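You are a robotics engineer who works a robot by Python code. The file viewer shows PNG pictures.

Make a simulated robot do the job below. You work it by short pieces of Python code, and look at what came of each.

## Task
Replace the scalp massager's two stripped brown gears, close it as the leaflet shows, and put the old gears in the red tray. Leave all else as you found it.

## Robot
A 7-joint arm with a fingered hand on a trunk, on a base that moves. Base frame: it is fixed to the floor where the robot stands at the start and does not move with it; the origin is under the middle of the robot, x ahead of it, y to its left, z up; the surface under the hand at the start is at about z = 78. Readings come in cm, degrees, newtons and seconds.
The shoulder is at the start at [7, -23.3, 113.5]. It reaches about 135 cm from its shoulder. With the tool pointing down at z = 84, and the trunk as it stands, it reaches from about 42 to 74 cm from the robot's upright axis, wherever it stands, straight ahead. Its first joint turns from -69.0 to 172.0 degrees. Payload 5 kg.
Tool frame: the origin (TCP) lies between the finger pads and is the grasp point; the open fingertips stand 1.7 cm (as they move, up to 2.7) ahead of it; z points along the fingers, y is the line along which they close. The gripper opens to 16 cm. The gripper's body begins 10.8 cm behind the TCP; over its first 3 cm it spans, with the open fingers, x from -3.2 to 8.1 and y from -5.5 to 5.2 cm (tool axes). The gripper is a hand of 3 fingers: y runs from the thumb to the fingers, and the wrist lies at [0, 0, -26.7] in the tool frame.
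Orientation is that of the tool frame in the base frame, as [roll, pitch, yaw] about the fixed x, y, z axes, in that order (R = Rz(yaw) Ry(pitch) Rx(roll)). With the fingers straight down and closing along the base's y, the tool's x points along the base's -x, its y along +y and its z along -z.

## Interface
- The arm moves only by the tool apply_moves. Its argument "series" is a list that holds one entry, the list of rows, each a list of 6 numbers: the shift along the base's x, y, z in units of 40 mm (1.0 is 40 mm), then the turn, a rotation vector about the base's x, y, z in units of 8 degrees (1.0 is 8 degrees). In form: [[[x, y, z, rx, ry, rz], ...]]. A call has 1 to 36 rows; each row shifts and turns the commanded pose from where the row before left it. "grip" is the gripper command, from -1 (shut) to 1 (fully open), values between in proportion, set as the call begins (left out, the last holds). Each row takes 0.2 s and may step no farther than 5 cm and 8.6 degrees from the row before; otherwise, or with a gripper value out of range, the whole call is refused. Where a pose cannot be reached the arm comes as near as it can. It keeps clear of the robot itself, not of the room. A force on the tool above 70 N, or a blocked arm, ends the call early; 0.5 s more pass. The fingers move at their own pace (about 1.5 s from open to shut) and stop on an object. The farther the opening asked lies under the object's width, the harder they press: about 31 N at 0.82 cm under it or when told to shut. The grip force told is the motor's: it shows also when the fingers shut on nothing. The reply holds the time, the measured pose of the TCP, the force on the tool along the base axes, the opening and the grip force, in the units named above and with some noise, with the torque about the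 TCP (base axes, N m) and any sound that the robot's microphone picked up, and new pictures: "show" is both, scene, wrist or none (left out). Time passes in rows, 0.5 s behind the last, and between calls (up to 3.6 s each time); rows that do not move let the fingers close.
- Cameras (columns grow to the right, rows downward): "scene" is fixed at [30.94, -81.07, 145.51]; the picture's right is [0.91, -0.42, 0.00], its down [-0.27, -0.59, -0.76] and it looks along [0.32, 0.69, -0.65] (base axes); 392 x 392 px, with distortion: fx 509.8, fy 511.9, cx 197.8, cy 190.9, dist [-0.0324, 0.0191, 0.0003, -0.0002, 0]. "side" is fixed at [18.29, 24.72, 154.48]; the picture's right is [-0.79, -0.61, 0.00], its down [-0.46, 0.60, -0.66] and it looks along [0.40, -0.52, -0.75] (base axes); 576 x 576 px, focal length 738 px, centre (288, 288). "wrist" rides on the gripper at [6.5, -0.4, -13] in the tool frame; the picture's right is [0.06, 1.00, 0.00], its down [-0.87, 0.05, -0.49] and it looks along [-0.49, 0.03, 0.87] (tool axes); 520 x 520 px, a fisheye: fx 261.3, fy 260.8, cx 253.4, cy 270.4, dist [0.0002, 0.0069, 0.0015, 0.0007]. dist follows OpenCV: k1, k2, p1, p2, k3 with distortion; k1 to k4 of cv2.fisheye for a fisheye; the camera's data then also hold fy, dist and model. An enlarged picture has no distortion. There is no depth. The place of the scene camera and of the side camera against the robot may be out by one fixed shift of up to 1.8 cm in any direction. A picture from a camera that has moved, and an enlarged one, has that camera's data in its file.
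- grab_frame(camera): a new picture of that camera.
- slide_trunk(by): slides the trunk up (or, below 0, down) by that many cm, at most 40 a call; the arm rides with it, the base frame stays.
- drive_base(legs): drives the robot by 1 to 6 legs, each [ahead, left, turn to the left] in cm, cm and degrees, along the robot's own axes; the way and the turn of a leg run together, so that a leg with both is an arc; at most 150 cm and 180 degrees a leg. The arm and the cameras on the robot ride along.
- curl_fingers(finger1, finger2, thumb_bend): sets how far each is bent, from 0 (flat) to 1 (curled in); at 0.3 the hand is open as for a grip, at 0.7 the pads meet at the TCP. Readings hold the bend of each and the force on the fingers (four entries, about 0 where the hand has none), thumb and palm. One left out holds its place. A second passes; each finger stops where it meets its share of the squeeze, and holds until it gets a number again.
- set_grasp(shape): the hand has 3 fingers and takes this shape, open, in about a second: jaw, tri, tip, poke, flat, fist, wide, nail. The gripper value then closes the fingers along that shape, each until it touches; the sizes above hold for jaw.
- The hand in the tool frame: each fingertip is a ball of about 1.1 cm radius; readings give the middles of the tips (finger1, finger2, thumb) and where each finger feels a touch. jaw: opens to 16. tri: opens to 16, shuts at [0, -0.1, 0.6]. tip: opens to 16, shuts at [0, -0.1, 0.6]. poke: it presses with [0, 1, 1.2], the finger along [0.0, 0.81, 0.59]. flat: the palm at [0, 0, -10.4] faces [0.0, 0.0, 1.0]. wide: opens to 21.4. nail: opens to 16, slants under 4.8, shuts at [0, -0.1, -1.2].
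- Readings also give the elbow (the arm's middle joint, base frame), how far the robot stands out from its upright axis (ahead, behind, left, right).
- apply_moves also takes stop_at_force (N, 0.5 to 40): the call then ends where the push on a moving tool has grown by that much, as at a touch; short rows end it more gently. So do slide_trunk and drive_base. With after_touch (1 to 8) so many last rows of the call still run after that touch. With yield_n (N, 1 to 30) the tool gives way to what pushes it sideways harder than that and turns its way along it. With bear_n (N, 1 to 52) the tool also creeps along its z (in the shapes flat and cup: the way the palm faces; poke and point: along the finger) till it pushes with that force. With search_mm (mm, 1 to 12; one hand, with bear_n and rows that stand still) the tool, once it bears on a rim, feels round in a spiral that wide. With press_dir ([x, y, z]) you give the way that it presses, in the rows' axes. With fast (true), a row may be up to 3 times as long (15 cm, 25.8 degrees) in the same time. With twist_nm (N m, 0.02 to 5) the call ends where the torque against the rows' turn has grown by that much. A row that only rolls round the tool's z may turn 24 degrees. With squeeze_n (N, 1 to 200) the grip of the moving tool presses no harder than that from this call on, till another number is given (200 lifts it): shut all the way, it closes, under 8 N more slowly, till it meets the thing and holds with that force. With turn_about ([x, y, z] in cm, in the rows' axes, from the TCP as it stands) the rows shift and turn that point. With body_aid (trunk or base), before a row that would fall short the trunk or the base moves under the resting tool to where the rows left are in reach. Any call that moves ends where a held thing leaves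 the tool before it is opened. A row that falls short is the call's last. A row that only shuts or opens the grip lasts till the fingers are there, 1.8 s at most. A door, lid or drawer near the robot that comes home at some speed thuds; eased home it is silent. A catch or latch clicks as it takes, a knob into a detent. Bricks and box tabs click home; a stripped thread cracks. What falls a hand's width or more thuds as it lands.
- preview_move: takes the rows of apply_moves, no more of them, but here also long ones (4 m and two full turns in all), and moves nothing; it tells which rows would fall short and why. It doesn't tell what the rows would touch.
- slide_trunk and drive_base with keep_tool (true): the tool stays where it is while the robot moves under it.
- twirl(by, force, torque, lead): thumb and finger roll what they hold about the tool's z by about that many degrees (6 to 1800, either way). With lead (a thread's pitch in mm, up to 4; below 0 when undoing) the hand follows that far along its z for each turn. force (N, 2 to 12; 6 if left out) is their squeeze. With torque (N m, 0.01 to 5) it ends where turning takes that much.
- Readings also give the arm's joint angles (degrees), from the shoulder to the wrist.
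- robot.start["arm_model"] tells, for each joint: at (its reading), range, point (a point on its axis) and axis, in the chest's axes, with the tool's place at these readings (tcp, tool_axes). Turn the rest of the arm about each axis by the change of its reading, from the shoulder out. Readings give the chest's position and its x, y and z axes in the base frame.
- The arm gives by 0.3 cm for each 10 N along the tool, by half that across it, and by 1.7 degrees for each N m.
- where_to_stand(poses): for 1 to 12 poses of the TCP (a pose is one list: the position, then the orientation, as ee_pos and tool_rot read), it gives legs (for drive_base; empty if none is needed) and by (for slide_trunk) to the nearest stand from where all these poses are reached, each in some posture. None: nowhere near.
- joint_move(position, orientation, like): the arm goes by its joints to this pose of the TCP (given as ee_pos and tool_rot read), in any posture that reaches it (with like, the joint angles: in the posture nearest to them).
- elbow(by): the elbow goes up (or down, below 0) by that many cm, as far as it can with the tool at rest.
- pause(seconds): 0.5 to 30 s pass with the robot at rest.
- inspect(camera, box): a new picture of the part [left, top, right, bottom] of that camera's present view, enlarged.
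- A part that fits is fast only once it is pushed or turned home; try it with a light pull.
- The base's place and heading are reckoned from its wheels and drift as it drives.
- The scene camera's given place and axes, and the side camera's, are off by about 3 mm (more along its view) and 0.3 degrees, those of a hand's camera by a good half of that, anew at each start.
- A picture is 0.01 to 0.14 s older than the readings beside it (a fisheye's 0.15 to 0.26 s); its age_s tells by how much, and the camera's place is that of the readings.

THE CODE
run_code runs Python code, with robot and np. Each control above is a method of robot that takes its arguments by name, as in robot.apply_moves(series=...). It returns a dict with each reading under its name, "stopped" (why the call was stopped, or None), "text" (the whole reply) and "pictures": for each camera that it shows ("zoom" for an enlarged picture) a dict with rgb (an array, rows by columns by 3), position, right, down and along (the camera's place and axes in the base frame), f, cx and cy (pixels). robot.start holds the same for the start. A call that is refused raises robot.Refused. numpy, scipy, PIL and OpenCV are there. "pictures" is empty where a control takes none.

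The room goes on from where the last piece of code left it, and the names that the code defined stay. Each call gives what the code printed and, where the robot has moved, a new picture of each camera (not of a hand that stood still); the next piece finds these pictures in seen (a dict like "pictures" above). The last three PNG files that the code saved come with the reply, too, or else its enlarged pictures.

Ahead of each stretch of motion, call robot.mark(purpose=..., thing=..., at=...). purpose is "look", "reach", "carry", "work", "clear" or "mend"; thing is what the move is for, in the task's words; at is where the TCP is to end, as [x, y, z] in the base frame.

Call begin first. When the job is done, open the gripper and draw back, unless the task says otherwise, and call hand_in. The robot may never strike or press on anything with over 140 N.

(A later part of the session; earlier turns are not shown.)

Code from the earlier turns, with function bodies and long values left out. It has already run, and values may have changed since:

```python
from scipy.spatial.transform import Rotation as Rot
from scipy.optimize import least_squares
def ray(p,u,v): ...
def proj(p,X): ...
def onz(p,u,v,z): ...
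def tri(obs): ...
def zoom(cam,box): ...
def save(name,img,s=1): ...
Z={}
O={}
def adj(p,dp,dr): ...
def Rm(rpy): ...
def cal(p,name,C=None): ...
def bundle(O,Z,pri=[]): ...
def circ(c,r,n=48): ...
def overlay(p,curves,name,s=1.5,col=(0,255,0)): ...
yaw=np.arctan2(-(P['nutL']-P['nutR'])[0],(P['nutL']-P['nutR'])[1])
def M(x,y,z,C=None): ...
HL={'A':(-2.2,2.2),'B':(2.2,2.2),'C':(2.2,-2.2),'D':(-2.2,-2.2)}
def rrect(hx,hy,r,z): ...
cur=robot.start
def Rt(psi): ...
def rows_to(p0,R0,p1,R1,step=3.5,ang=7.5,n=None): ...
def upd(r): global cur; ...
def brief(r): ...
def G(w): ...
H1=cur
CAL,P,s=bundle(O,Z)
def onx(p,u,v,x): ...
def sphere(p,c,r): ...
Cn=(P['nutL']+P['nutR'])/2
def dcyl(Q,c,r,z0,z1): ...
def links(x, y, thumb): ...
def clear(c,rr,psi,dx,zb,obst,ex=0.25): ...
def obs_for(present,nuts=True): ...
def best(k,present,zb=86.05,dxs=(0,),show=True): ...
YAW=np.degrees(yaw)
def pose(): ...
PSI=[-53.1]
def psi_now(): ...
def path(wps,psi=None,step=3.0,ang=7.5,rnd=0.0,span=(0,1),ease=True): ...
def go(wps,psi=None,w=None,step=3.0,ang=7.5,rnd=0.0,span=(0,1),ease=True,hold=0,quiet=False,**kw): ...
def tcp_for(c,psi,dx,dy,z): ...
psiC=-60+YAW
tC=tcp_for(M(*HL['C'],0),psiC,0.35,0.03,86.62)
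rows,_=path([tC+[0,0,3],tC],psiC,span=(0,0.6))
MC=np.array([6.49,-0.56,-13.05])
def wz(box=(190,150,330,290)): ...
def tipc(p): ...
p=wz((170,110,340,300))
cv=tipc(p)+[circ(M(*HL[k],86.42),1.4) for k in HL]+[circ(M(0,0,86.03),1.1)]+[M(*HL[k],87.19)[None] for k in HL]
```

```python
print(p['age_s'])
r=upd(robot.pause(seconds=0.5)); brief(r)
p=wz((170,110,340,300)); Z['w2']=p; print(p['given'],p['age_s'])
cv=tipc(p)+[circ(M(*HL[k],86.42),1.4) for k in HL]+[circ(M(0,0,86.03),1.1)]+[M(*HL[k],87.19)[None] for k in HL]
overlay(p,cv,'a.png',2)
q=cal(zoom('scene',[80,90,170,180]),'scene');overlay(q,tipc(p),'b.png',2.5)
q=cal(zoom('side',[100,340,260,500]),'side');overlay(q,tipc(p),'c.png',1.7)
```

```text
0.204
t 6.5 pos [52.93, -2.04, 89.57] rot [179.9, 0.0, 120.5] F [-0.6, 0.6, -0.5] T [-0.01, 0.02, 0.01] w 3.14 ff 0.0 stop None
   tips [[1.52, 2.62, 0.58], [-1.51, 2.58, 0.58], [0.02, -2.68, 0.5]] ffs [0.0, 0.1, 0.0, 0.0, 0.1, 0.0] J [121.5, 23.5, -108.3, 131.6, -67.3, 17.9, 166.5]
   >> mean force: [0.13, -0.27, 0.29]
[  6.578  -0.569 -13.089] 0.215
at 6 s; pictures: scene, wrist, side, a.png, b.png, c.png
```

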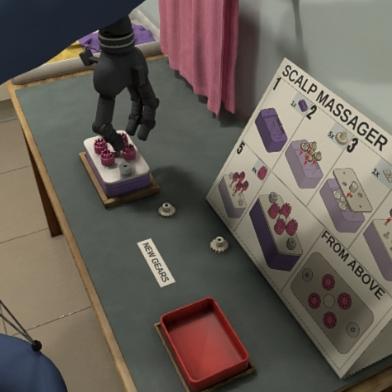

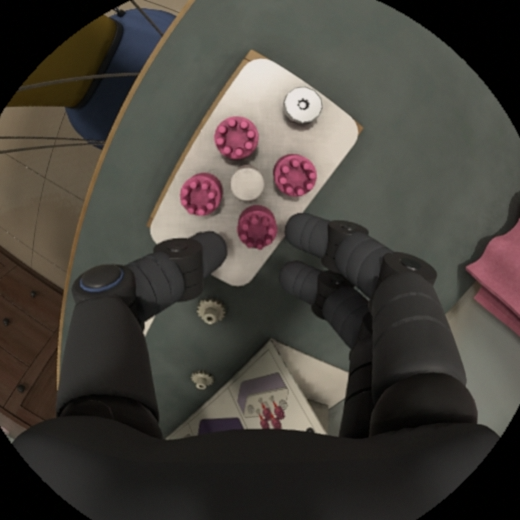

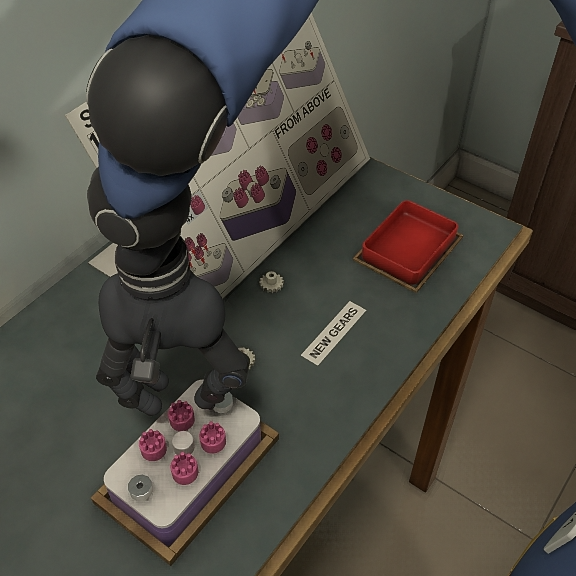

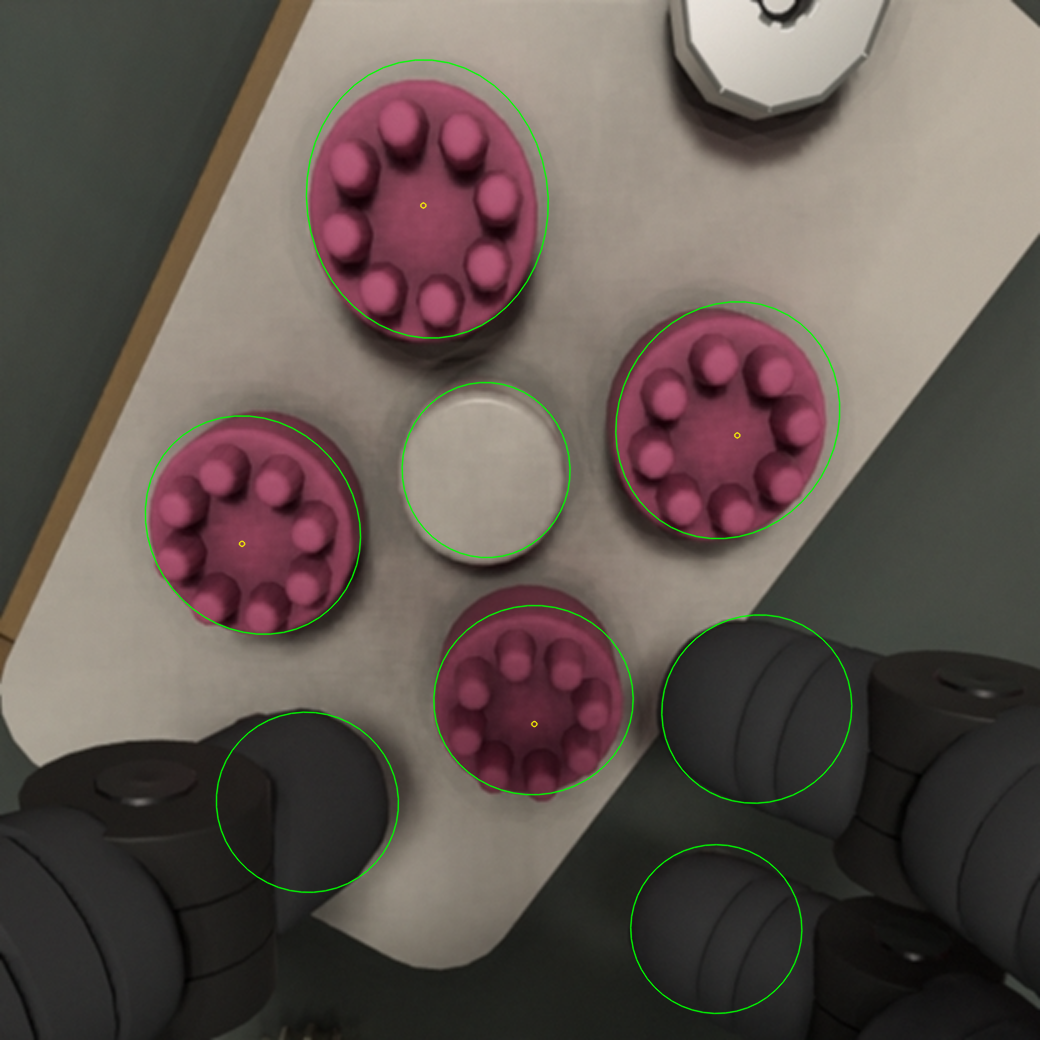

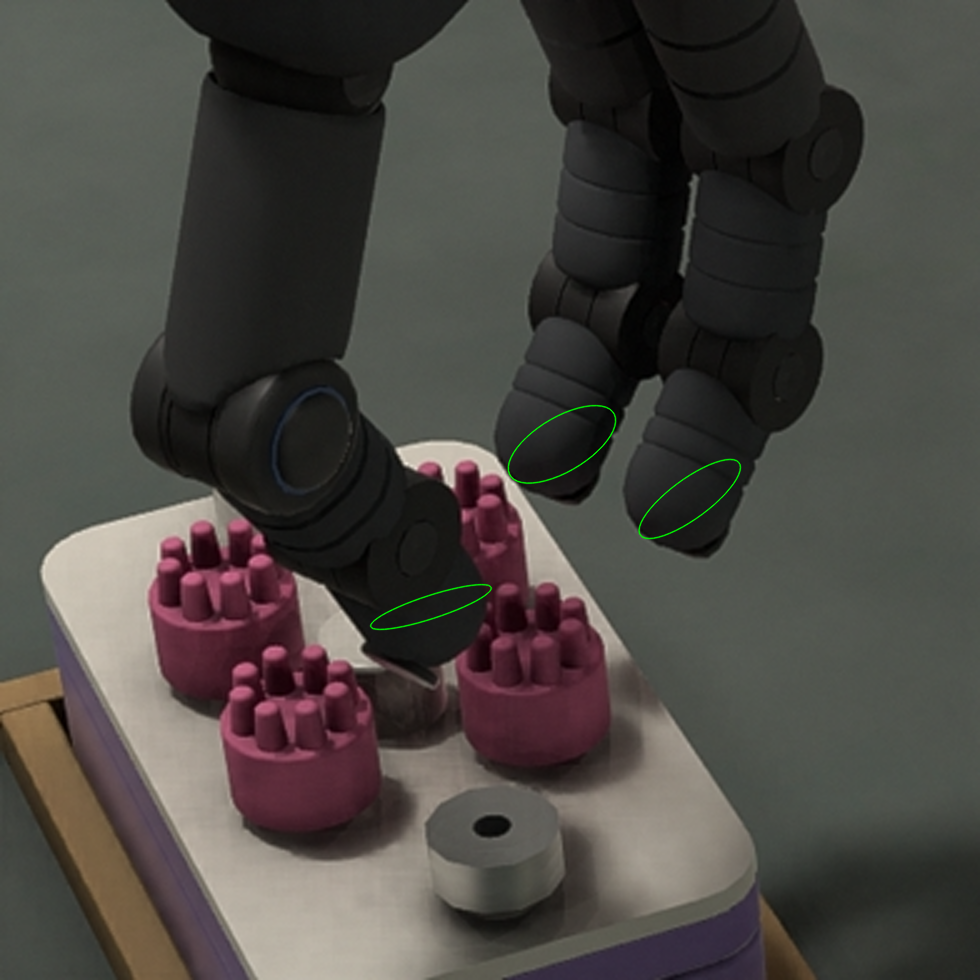

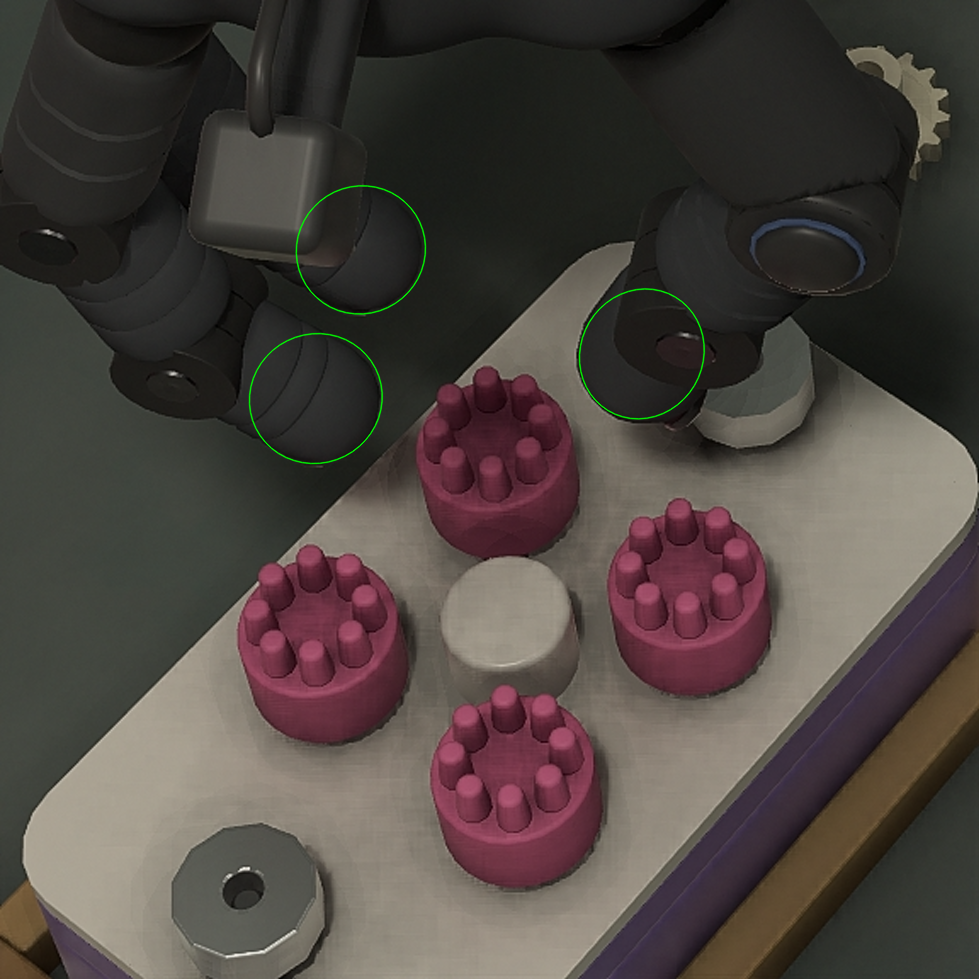

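```python
Z['wrist_2']=zoom('wrist',(170,110,340,300)); Z['wrist_2n']=zoom('wrist',(275,75,335,135)); Z['wrist_2g']=zoom('wrist',(180,285,290,395))
Z['scene_h2']=zoom('scene',[80,90,170,180]); Z['side_h2']=zoom('side',[100,340,260,500]); H2=cur
save('a.png',Z['wrist_2n']['rgb'],2);save('b.png',Z['wrist_2g']['rgb'],2)
```

```text
at 6 s; pictures: a.png, b.png
```

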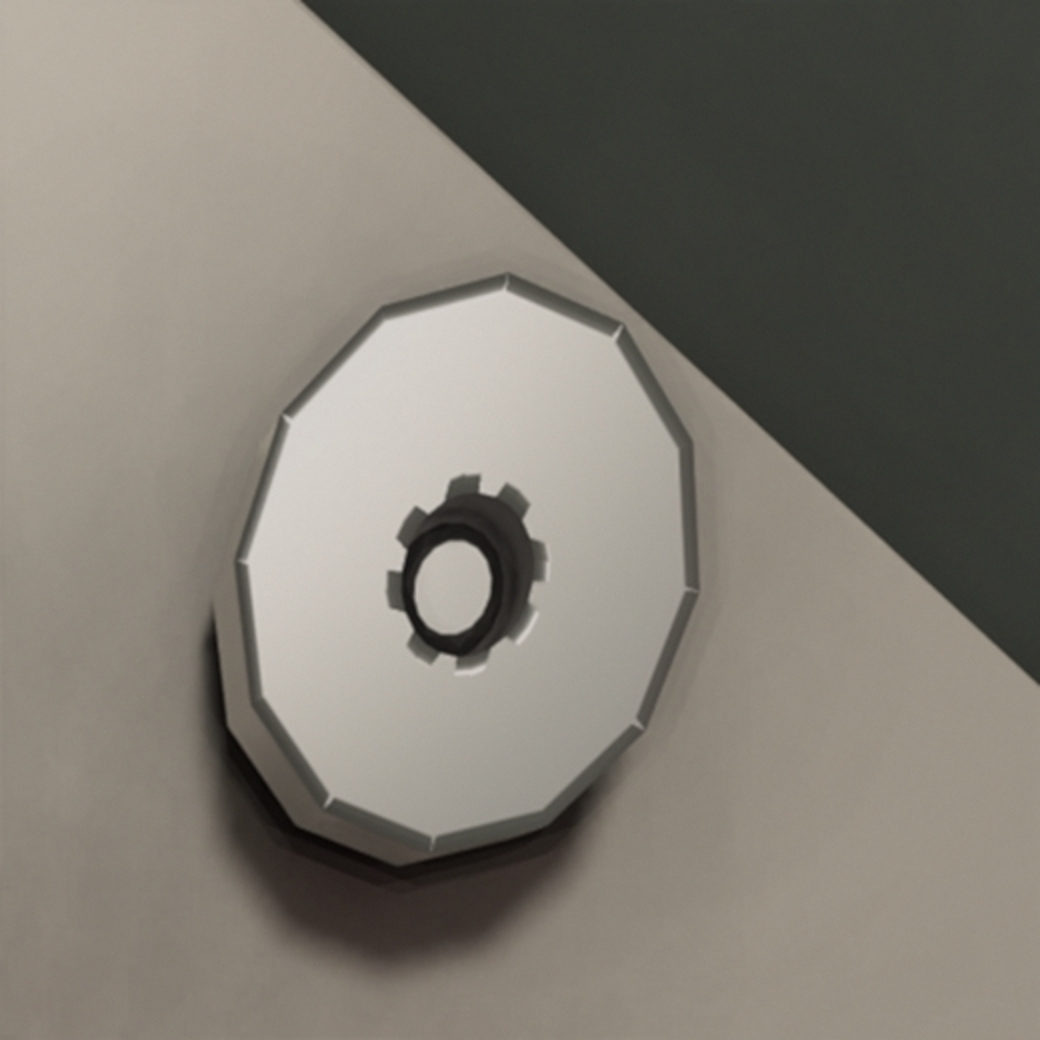

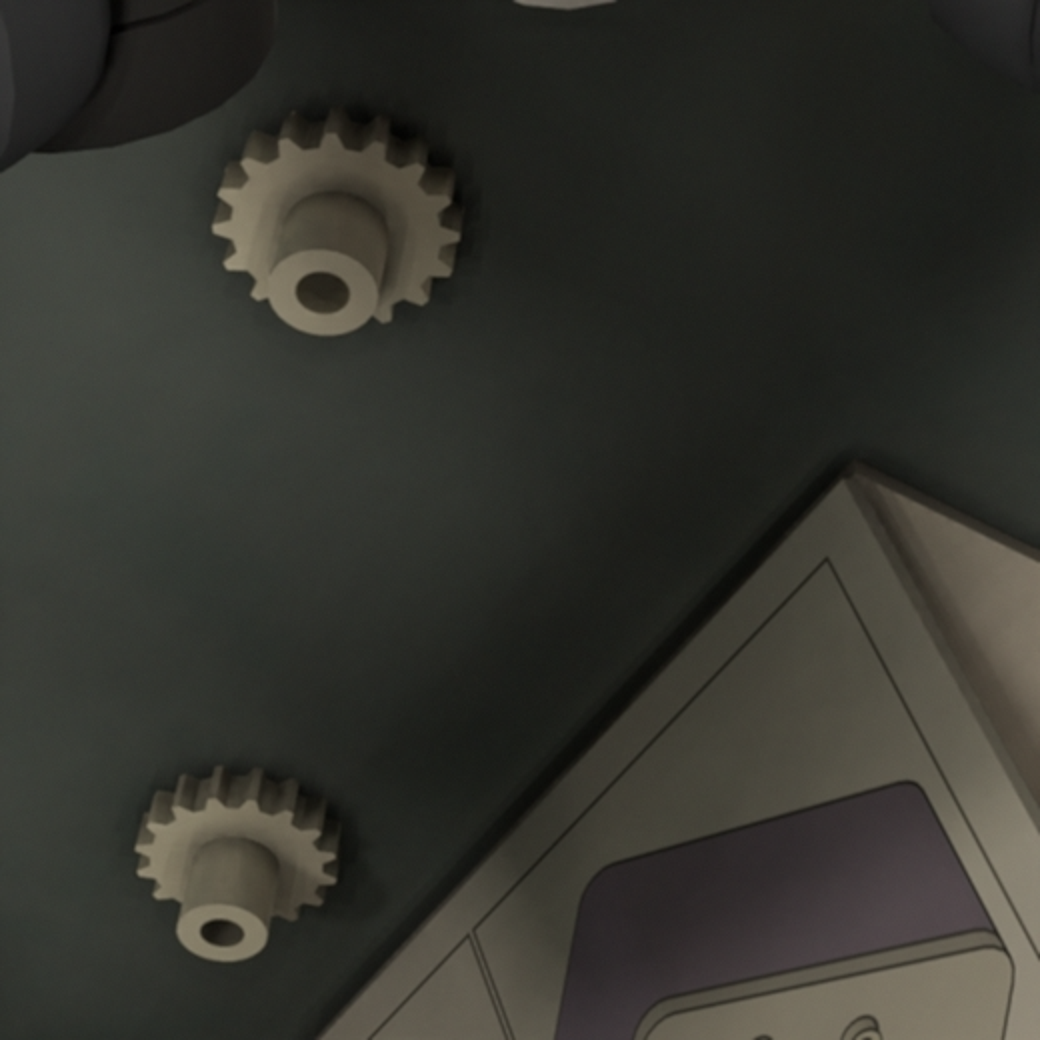

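```python
O2={k:[o for o in v if o[0]!='wrist_1'] for k,v in O.items()}
O2['nutL'].append(('wrist_2n',468/2,574/2));O2['g1'].append(('wrist_2g',323/2,292/2));O2['g2'].append(('wrist_2g',222/2,932/2))
for k,u in dict(A=(420.3,215.8),B=(725.4,441.4),D=(242,546.4),C=(528.9,726.5)).items(): O2['h'+k].append(('wrist_2',u[0]/2,u[1]/2))
O2['knob'].append(('wrist_2',483/2,479/2))
O2['f1']=[('scene_h2',555/2.5,437/2.5),('side_h2',316/1.7,401/1.7),('wrist_2',754/2,711/2)]
O2['f2']=[('scene_h2',686/2.5,491/2.5),('side_h2',361/1.7,251/1.7),('wrist_2',716/2,934/2)]
O2['th']=[('scene_h2',424/2.5,603/2.5),('side_h2',640/1.7,357/1.7),('wrist_2',301/2,799/2)]
CAL2,P2,s=bundle(O2,Z); print(CAL2,s.cost)
for k in P2: print(k,P2[k],[round(float(np.linalg.norm(np.cross(P2[k]-ray(cal(Z[a],a.split('_')[0],CAL2),u,v)[0],ray(cal(Z[a],a.split('_')[0],CAL2),u,v)[1]))),3) for a,u,v in O2[k]])
p0,R0=pose()
for k in('f1','f2','th'): print(k,R0.inv().apply(P2[k]-p0))
print(R0.inv().apply(cal(Z['wrist_2'],'wrist',CAL2)['position']-p0))
```

```text
{'side': (array([-0.226, -0.352, -0.211]), array([ 0.144, -0.106,  0.008])), 'scene': (array([-0.15 , -0.281, -0.253]), array([-0.093,  0.173,  0.086])), 'wrist': (array([-0.003, -0.059, -0.039]), array([ 0.016, -0.05 ,  0.01 ]))} 11.801792128694059
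nutL [50.384  6.942 85.9  ] [0.013, 0.007, 0.02, 0.042]
nutR [50.567 -5.695 85.924] [0.02, 0.024, 0.039]
knob [50.466  0.586 85.974] [0.004, 0.009, 0.057, 0.033]
g1 [ 55.313 -14.335  81.12 ] [0.004, 0.002, 0.013, 0.02]
g2 [ 60.304 -26.49   81.122] [0.005, 0.004, 0.026, 0.026]
lab1 [ 50.088 -19.455  79.294] [0.012, 0.011, 0.022]
lab2 [ 47.463 -19.459  79.343] [0.001, 0.001]
lab3 [ 47.626 -30.495  79.312] [0.009, 0.009]
lab4 [ 50.215 -30.444  79.333] [0.008, 0.008]
hA [48.251  2.778 87.087] [0.011, 0.01, 0.01]
hB [52.651  2.834 87.136] [0.005, 0.01, 0.073]
hC [52.711 -1.556 87.143] [0.003, 0.007, 0.028]
hD [48.299 -1.625 87.131] [0.011, 0.01, 0.045]
f1 [54.241  0.725 89.148] [0.002, 0.01, 0.054]
f2 [55.783 -1.919 89.138] [0.018, 0.029, 0.067]
th [50.462 -3.235 89.158] [0.017, 0.02, 0.022]
f1 [1.717 2.532 0.426]
f2 [-1.344  2.518  0.436]
th [ 0.223 -2.734  0.407]
[  6.628  -0.556 -13.086]
at 6 s; pictures: none, as the robot has not moved
```

```python
CAL=CAL2;P=P2
Cn=np.mean([P['h'+k] for k in 'ABCD']+[P['nutL'],P['nutR']],0); yaw=np.radians(0.8);YAW=0.8; print(Cn)
MC=np.array([6.43,-0.49,-12.96])
def camA(p): return np.stack([p['right'],p['down'],p['along']],1)
AN=Rot.from_matrix([Rm(h['tool_rot']).T@camA(cal(Z[k],'wrist')) for h,k in[(robot.start,'wrist_m'),(H1,'wrist_1'),(H2,'wrist_2')]]).mean().as_matrix()
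def wz(box=(190,150,330,290)):
    p=cal(zoom('wrist',box),'wrist'); R=Rot.from_matrix(camA(p)@AN.T)
    p['ee']=p['position']-R.apply(MC);p['R']=R;p['tips']=np.array(cur['fingertips']); p['off']=p['ee']-cur['ee_pos']; return p
OFF=np.zeros(3)
def sync():
    global OFF
    p=cal(robot.grab_frame(camera='wrist')['pictures']['wrist'],'wrist'); R=Rot.from_matrix(camA(p)@AN.T)
    OFF=p['position']-R.apply(MC)-cur['ee_pos']; return OFF
def pose():
    return np.array(cur['ee_pos'],float)+OFF,Rot.from_euler('xyz',cur['tool_rot'],degrees=True)
_go=go
def go(wps,psi=None,quiet=False,**kw):
    r=_go(wps,psi,quiet=True,**kw); sync()
    if not quiet: brief(r); print('   true',pose()[0],'err',pose()[0]-wps[-1],round(psi_now()-PSI[0],2),'OFF',OFF)
    return r
print(sync())
psiC=-60+YAW; tC=tcp_for(M(*HL['C'],0),psiC,0.35,0.03,86.53); print(tC,pose()[0])
r=go([tC+[0,0,2.0],tC],psiC,step=0.8,rnd=0.5,span=(0,0.3),hold=2,stop_at_force=4)
def view(name='a.png',box=(170,110,340,300),extra=[],s=2):
    p=wz(box); overlay(p,tipc(p)+extra,name,s); return p
p=view(extra=[circ(M(*HL[k],86.35),1.38) for k in HL]+[M(*HL[k],87.13)[None] for k in HL])
```

```text
[50.477  0.613 86.72 ]
[-0.182  0.124  0.124]
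[52.861 -1.872 86.53 ] [52.748 -1.916 89.694]
t 8.3 pos [53.03, -1.84, 86.55] rot [-179.9, 0.0, 121.0] F [0.3, 0.6, 0.2] T [0.0, 0.01, 0.0] w 3.14 ff 0.1 stop None
   tips [[1.52, 2.62, 0.58], [-1.51, 2.58, 0.58], [0.02, -2.68, 0.5]] ffs [0.0, 0.0, 0.0, 0.0, 0.0, 0.0] J [119.0, 22.7, -109.9, 131.5, -66.6, 14.5, 166.1]
   >> mean force: [0.36, 0.28, -0.28]
   >> joints allow a turn about the tool's z of: [0.0, -340.0]
   true [53.062 -1.794 86.628] err [0.2   0.079 0.098] 0.2 OFF [0.032 0.046 0.078]
at 8 s; pictures: scene, wrist, side, a.png
```

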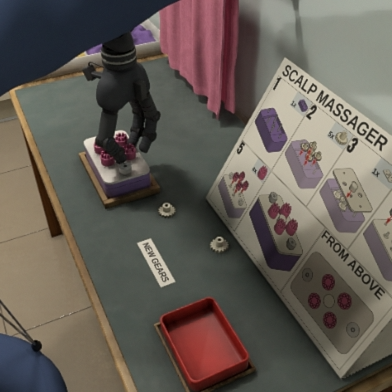

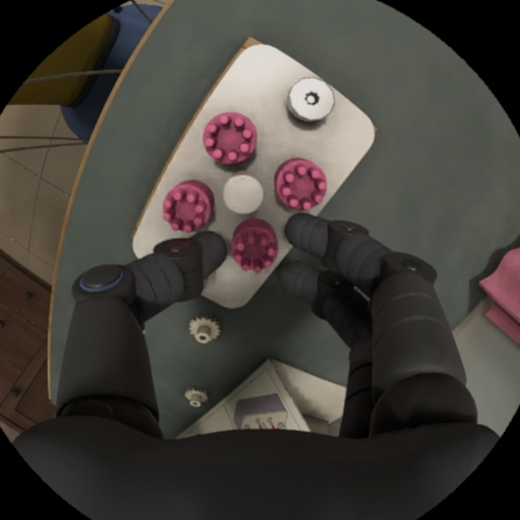

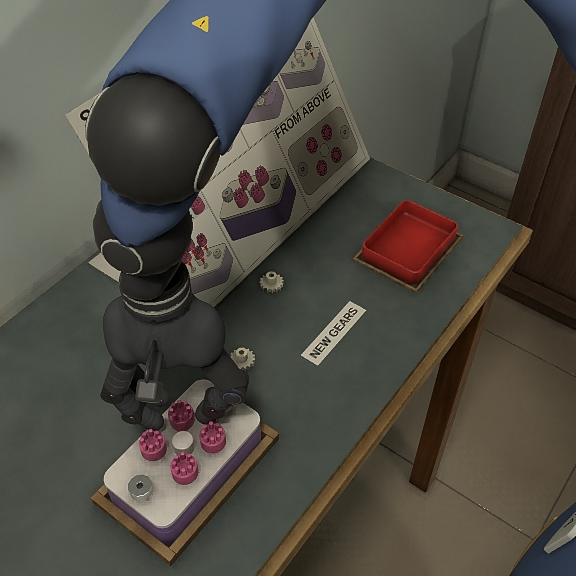

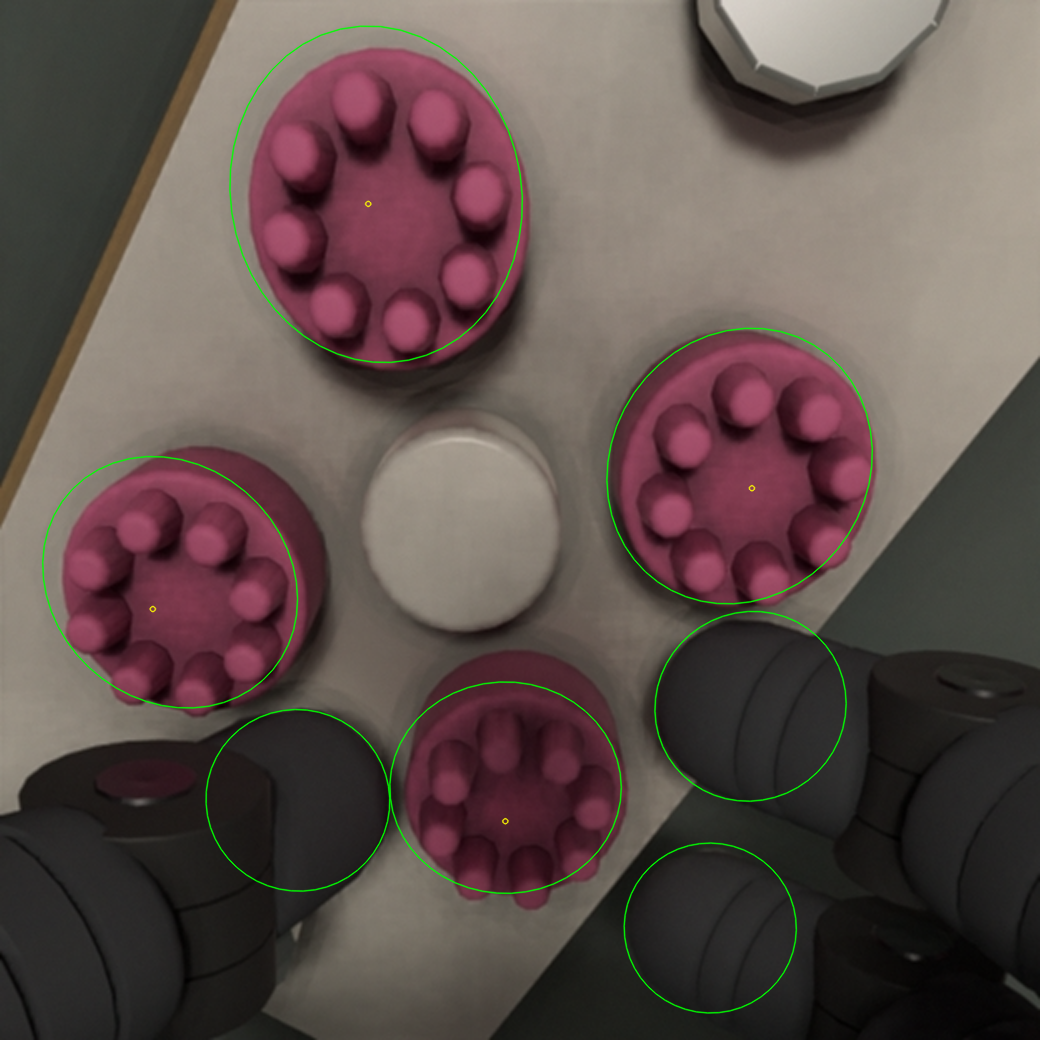

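```python
Z['wrist_3']=zoom('wrist',(170,110,340,300)); Z['wrist_3n']=zoom('wrist',(280,70,340,130)); Z['wrist_3g']=zoom('wrist',(170,305,280,415)); H3=cur
Z['scene_h3']=zoom('scene',[80,100,170,190]); Z['side_h3']=zoom('side',[100,350,260,510])
save('a.png',np.hstack([Z['wrist_3n']['rgb'],Z['wrist_3g']['rgb']]),1.5);save('b.png',Z['scene_h3']['rgb'],2.5);save('c.png',Z['side_h3']['rgb'],1.7)
```

```text
at 8 s; pictures: a.png, b.png, c.png
```

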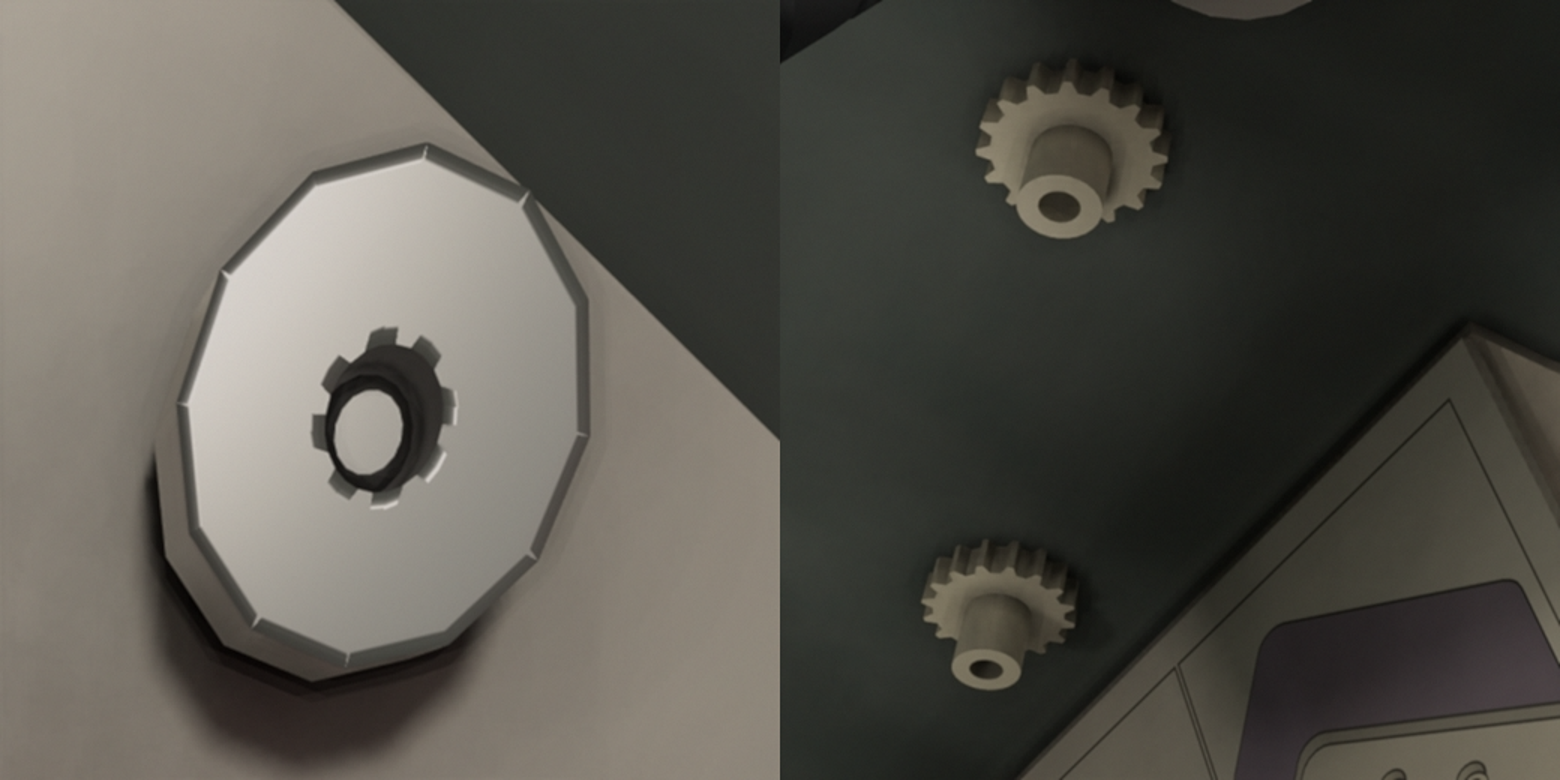

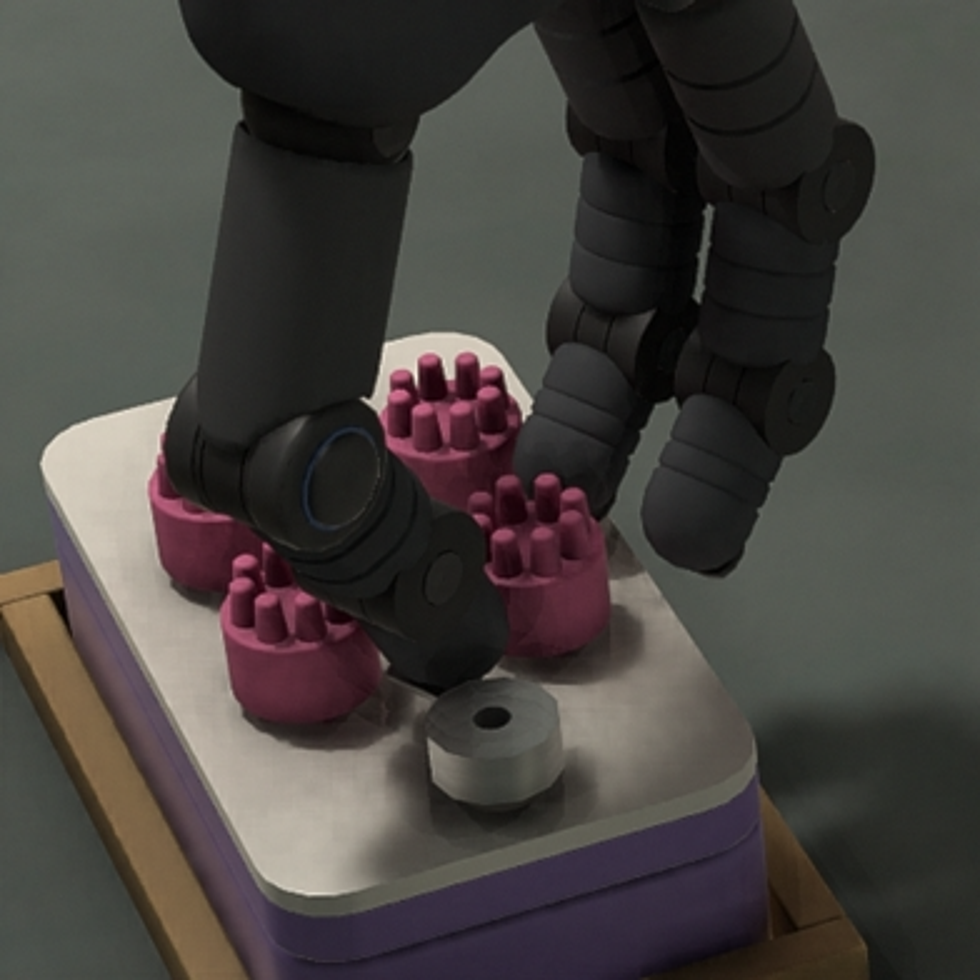

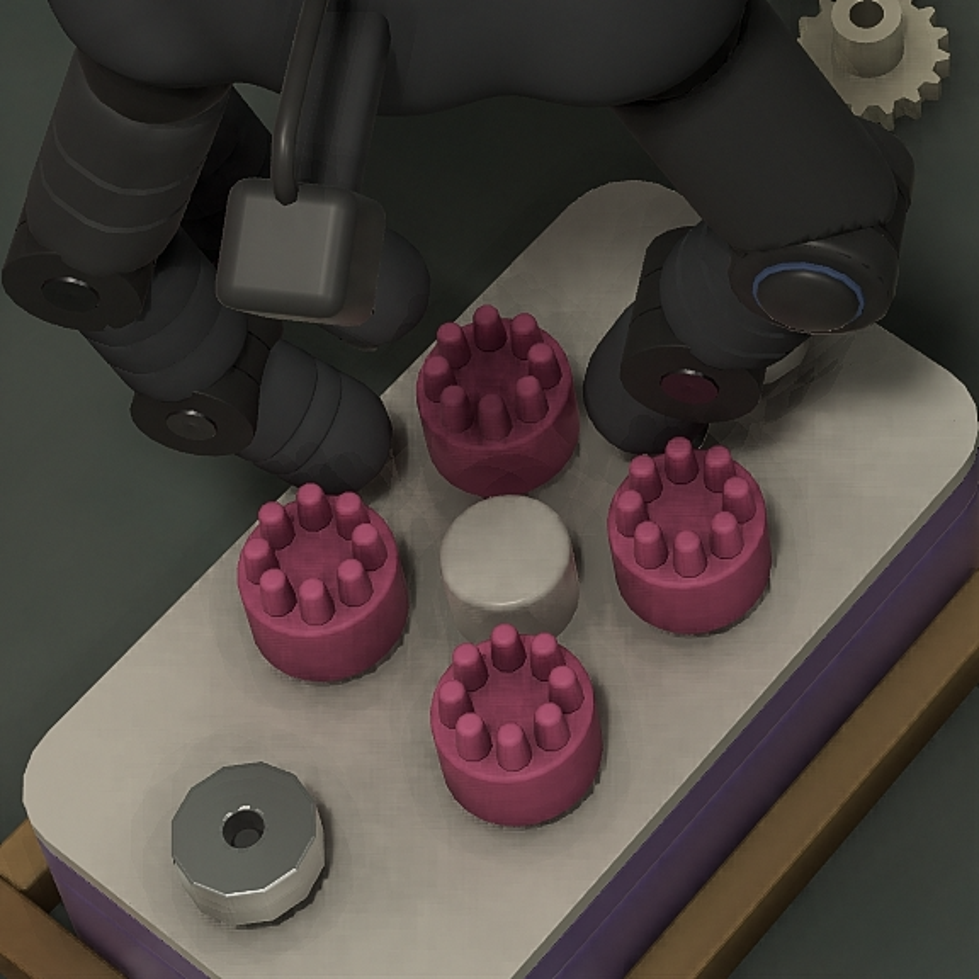

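```python
RD={'wrist_m':0,'wrist_g':0,'wrist_1':1,'wrist_2':2,'wrist_2n':2,'wrist_2g':2,'scene_h2':2,'side_h2':2,'wrist_3':3,'wrist_3n':3,'wrist_3g':3,'scene_h3':3,'side_h3':3,'scene_h1':1,'side_h1':1}
HS={0:robot.start,1:H1,2:H2,3:H3}
O3={k:list(v) for k,v in O2.items() if k not in('f1','f2','th')}
O3['nutL'].append(('wrist_3n',384.5/1.5,417.5/1.5));O3['g1'].append(('wrist_3g',(1059.5-780)/1.5,206/1.5));O3['g2'].append(('wrist_3g',(985.5-780)/1.5,669/1.5))
nb=dict(A=[(360,98),(436,118),(482,196),(467,279),(407,325),(336,310),(290,239),(298,153)],B=[(746,402),(815,416),(847,478),(827,548),(768,586),(703,574),(668,515),(686,441)],
 D=[(140,529),(209,543),(252,601),(245,661),(197,697),(133,686),(90,632),(92,569)],C=[(501,752),(561,764),(594,814),(580,864),(531,893),(473,883),(439,838),(451,785)])
for k in nb: O3['h'+k].append(('wrist_3',*(np.mean(nb[k],0)/2)))
O3['knob'].append(('wrist_3',460/2,531/2))
# points of the hand: (view,u,v,sign of x)
T3={'f1':[o+(1,) for o in O2['f1']],'f2':[o+(1,) for o in O2['f2']],'th':[o+(1,) for o in O2['th']]}
for n,a2,a3,b2,b3 in[('ring',(808,252),(808,294),(314,440),(342,479)),('tdip',(684,349),(689,386),(418,548),(443,577)),('fpip',(47,243),(70,293),(826,154),(839,187)),('fdip',(171,384),(190,424),(792,377),(808,401))]:
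    T3[n]=[('side_h2',a2[0]/1.7,a2[1]/1.7,1),('side_h3',a3[0]/1.7,a3[1]/1.7,1),('scene_h2',b2[0]/2.5,b2[1]/2.5,-1),('scene_h3',b3[0]/2.5,b3[1]/2.5,-1)]
T3['tdip'].append(('wrist_3',146/2,778/2,1));T3['fdip'].append(('wrist_3',981/2,681/2,1))
TP={'f1':(1.5,2.6,0.58),'f2':(-1.5,2.6,0.58),'th':(0,-2.69,0.5),'ring':(1.5,-6,-5),'tdip':(1.3,-4,-1.5),'fpip':(2.7,6,-5),'fdip':(2.7,4.5,-1)}
AN0=AN.copy()
def bundle2(O,T,sp=0.05,sr=0.1):
    ks=list(O);kt=list(T);hs=sorted(HS); n0=21+6*len(hs)
    def cams(x):
        Hh={}
        for i,h in enumerate(hs):
            e=x[21+6*i:27+6*i]; Hh[h]=(np.array(HS[h]['ee_pos'])+e[:3],Rot.from_rotvec(np.radians(e[3:])).as_matrix()@Rm(HS[h]['tool_rot']))
        C={'side':(x[0:3]+x[18:21],x[3:6]),'scene':(x[6:9]+x[18:21],x[9:12])}
        mc=np.array([6.5,-0.4,-13])+x[12:15]; an=Rot.from_rotvec(np.radians(x[15:18])).as_matrix()@AN0
        return Hh,C,mc,an
    def res(x,rep=False):
        Hh,C,mc,an=cams(x); cc={}
        r=list(x[0:3]/.35)+list(x[3:6]/.25)+list(x[6:9]/.35)+list(x[9:12]/.25)+list(x[12:15]/.15)+list(x[15:18]/.2)+list(x[18:21]/1.0)
        for i in range(len(hs)): r+=list(x[21+6*i:24+6*i]/sp)+list(x[24+6*i:27+6*i]/sr)
        def cam(a):
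            if a not in cc:
                nm=a.split('_')[0]
                if nm=='wrist':
                    p,R=Hh[RD[a]]; A=R@an; cc[a]=dict(Z[a],position=p+R@mc,right=A[:,0],down=A[:,1],along=A[:,2])
                else: cc[a]=cal(Z[a],nm,C)
            return cc[a]
        for i,k in enumerate(ks+kt):
            X=x[n0+3*i:n0+3*i+3]; es=[]
            for ob in (O[k] if k in O else T[k]):
                a,u,v=ob[:3]; Y=X
                if k in T: p,R=Hh[RD[a]]; Y=p+R@(X*[ob[3],1,1])
                o,d=ray(cam(a),u,v); e=(Y-o)-d*((Y-o)@d); r+=list(e/(0.04 if k in T else 0.025)); es.append(round(float(np.linalg.norm(e)),3))
            if k in('f1','f2','th'): r+=list((X-TP[k])/0.04)
            if rep: print(k,X,es)
        return np.array(r)
    x0=np.concatenate([np.zeros(n0)]+[P[k] for k in ks]+[TP[k] for k in kt])
    s=least_squares(res,x0,loss='soft_l1'); res(s.x,True); print(s.cost,s.x[21:n0].reshape(-1,6))
    return cams(s.x),{k:s.x[n0+3*i:n0+3*i+3] for i,k in enumerate(ks+kt)}
(Hh,C3,mc3,an3),P3=bundle2(O3,T3); print(C3,mc3)
```

```text
nutL [50.511  6.833 85.767] [0.013, 0.011, 0.004, 0.012, 0.001]
nutR [50.721 -5.819 85.786] [0.008, 0.042, 0.022]
knob [50.593  0.489 85.848] [0.016, 0.021, 0.039, 0.033, 0.008]
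g1 [ 55.458 -14.486  81.008] [0.016, 0.004, 0.007, 0.006, 0.007]
g2 [ 60.466 -26.654  81.008] [0.003, 0.01, 0.015, 0.012, 0.007]
lab1 [ 50.221 -19.604  79.179] [0.006, 0.021, 0.016]
lab2 [ 47.603 -19.615  79.22 ] [0.001, 0.001]
lab3 [ 47.771 -30.671  79.199] [0.009, 0.009]
lab4 [ 50.363 -30.619  79.222] [0.008, 0.008]
hA [48.376  2.675 86.956] [0.011, 0.011, 0.01, 0.015]
hB [52.758  2.723 87.012] [0.021, 0.032, 0.032, 0.019]
hC [52.842 -1.665 87.013] [0.005, 0.013, 0.007, 0.013]
hD [48.438 -1.728 86.99 ] [0.021, 0.017, 0.015, 0.008]
f1 [1.505 2.608 0.572] [0.016, 0.026, 0.069]
f2 [-1.546  2.599  0.57 ] [0.008, 0.048, 0.087]
th [ 0.008 -2.689  0.523] [0.027, 0.03, 0.006]
ring [ 1.394 -6.132 -5.269] [0.008, 0.006, 0.026, 0.024]
tdip [ 1.214 -3.867 -1.778] [0.031, 0.018, 0.013, 0.032, 0.017]
fpip [ 2.637  5.813 -5.164] [0.013, 0.028, 0.007, 0.014]
fdip [ 2.609  4.49  -1.254] [0.02, 0.011, 0.022, 0.046, 0.017]
18.79825122956801 [[-0.003  0.003 -0.018 -0.011 -0.011 -0.075]
 [ 0.    -0.    -0.    -0.    -0.    -0.   ]
 [-0.022  0.036  0.017 -0.027  0.029  0.001]
 [ 0.027 -0.039  0.002  0.044 -0.027  0.031]]
{'side': (array([-0.139, -0.317, -0.343]), array([ 0.032, -0.118,  0.014])), 'scene': (array([-0.007, -0.516, -0.279]), array([-0.107,  0.156,  0.128]))} [  6.42   -0.493 -13.031]
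at 8 s; pictures: none, as the robot has not moved
```

```python
CAL={'side':C3['side'],'scene':C3['scene']};P=P3;MC=mc3;AN=an3
Cn=np.mean([P['h'+k] for k in 'ABCD']+[P['nutL'],P['nutR']],0); yaw=np.radians(0.88);YAW=0.88; print(Cn)
def pose():
    return np.array(cur['ee_pos'],float),Rot.from_euler('xyz',cur['tool_rot'],degrees=True)
def wz(box=(190,150,330,290)):
    p=dict(zoom('wrist',box)); p0,R=pose(); A=R.as_matrix()@AN
    p.update(position=p0+R.apply(MC),right=A[:,0],down=A[:,1],along=A[:,2],ee=p0,R=R,tips=np.array(cur['fingertips'])); return p
go=_go
psiC=-60+YAW; tC=tcp_for(M(*HL['C'],0),psiC,0.3,0.03,86.38); print(tC)
r=go([tC],psiC,w=0,squeeze_n=12,hold=4)
p=view(extra=[circ(M(*HL[k],86.21),1.38) for k in HL]+[M(*HL[k],87.0)[None] for k in HL])
```

```text
[50.607  0.503 86.587]
[52.969 -1.936 86.38 ]
t 9.8 pos [53.02, -1.93, 86.27] rot [180.0, 0.0, 121.0] F [1.7, 0.6, 0.2] T [-0.01, 0.0, 0.01] w 1.79 ff 9.4 stop None
   tips [[1.42, 2.09, 0.65], [-1.46, 1.25, 0.72], [0.08, -2.51, 0.48]] ffs [0.3, 1.2, 0.0, 0.0, 0.0, 0.1] J [118.8, 22.8, -110.0, 131.6, -66.6, 14.2, 166.1]
   >> mean force: [0.41, 0.13, 0.11]
   >> touch: [-, [-0.75, 0.79, 0.4], -]
   >> joints allow a turn about the tool's z of: [0.0, -340.0]
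   err [ 0.051  0.006 -0.11 ] 0.12
at 10 s; pictures: scene, wrist, side, a.png
```

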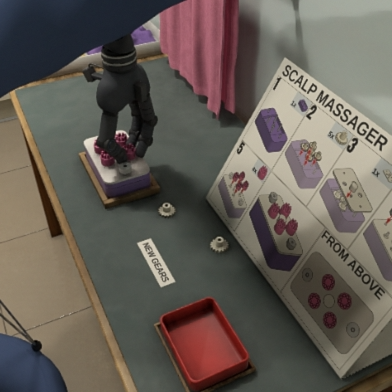

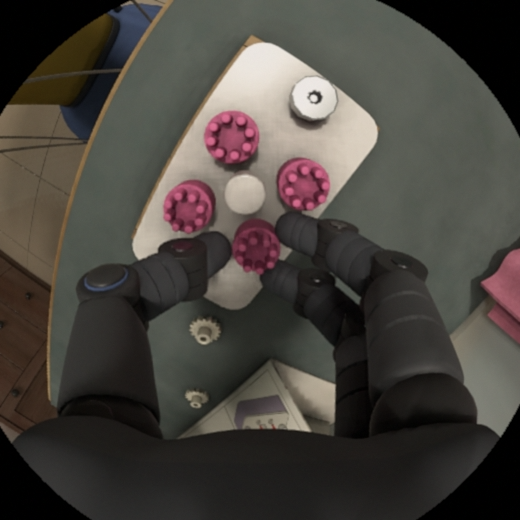

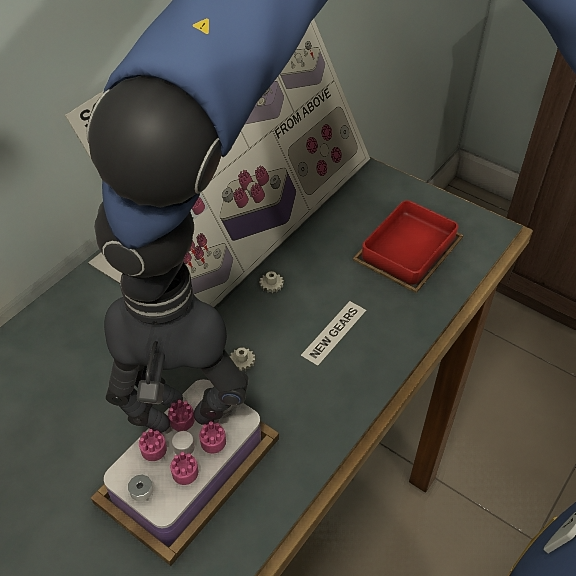

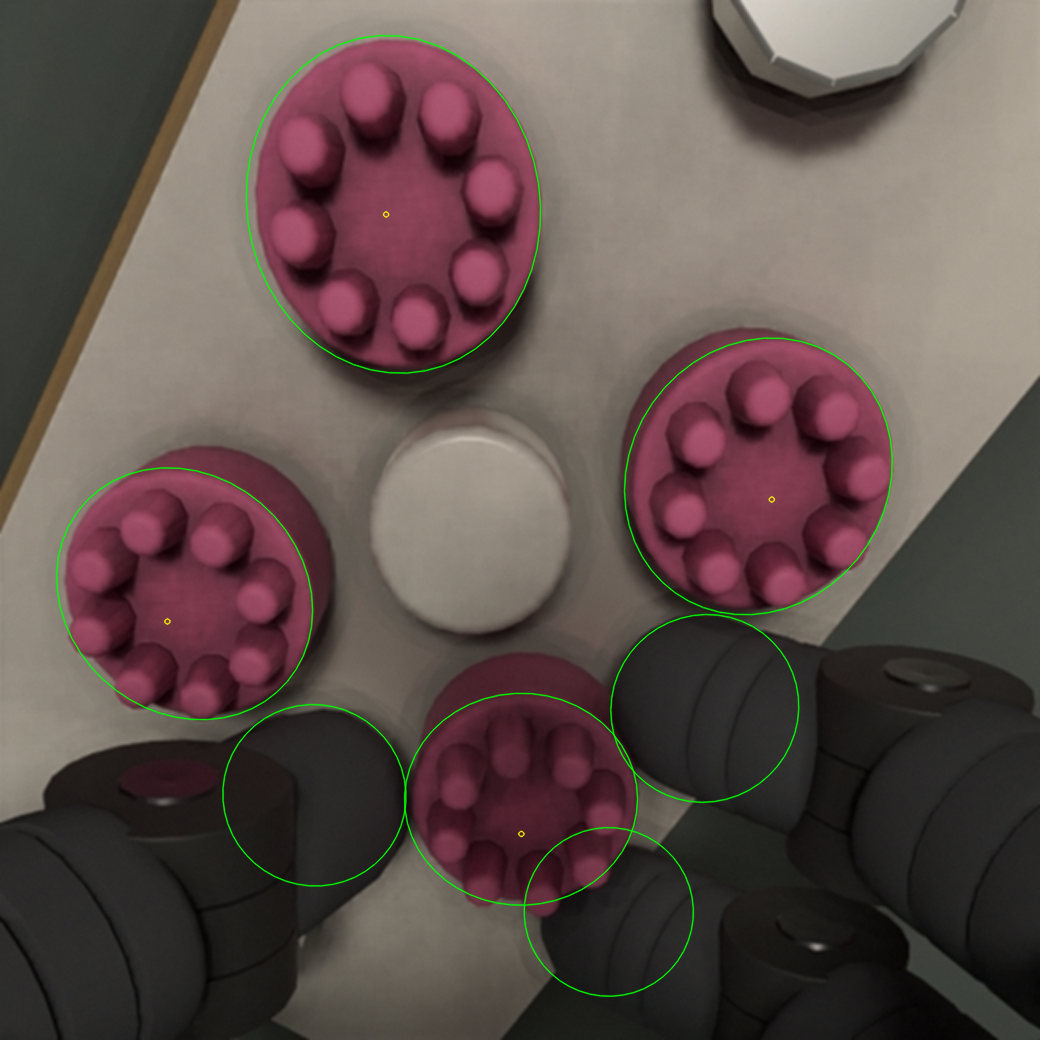

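```python
r=upd(robot.apply_moves(series=[[[0]*6]*3])); brief(r)
p=view(box=(200,190,320,310),extra=[circ(M(*HL[k],86.21),1.33) for k in HL]+[M(*HL[k],87.0)[None] for k in HL])
```

```text
t 10.7 pos [52.99, -1.95, 86.22] rot [-179.9, 0.0, 121.0] F [0.7, -0.7, 0.5] T [-0.03, 0.01, -0.01] w 1.69 ff 8.6 stop None
   tips [[1.51, 1.89, 0.54], [-1.54, 1.24, 0.58], [0.03, -2.21, 0.45]] ffs [4.2, 3.2, 0.0, 0.1, 6.6, 0.0] J [118.8, 22.8, -110.0, 131.6, -66.6, 14.2, 166.1]
   >> mean force: [0.67, -0.19, 0.07]
   >> touch: [[1.11, 1.23, 0.43], [-0.83, 0.78, 0.47], [0.08, -1.23, 0.38]]
   >> joints allow a turn about the tool's z of: [0.0, -340.0]
at 11 s; pictures: scene, wrist, side, a.png
```

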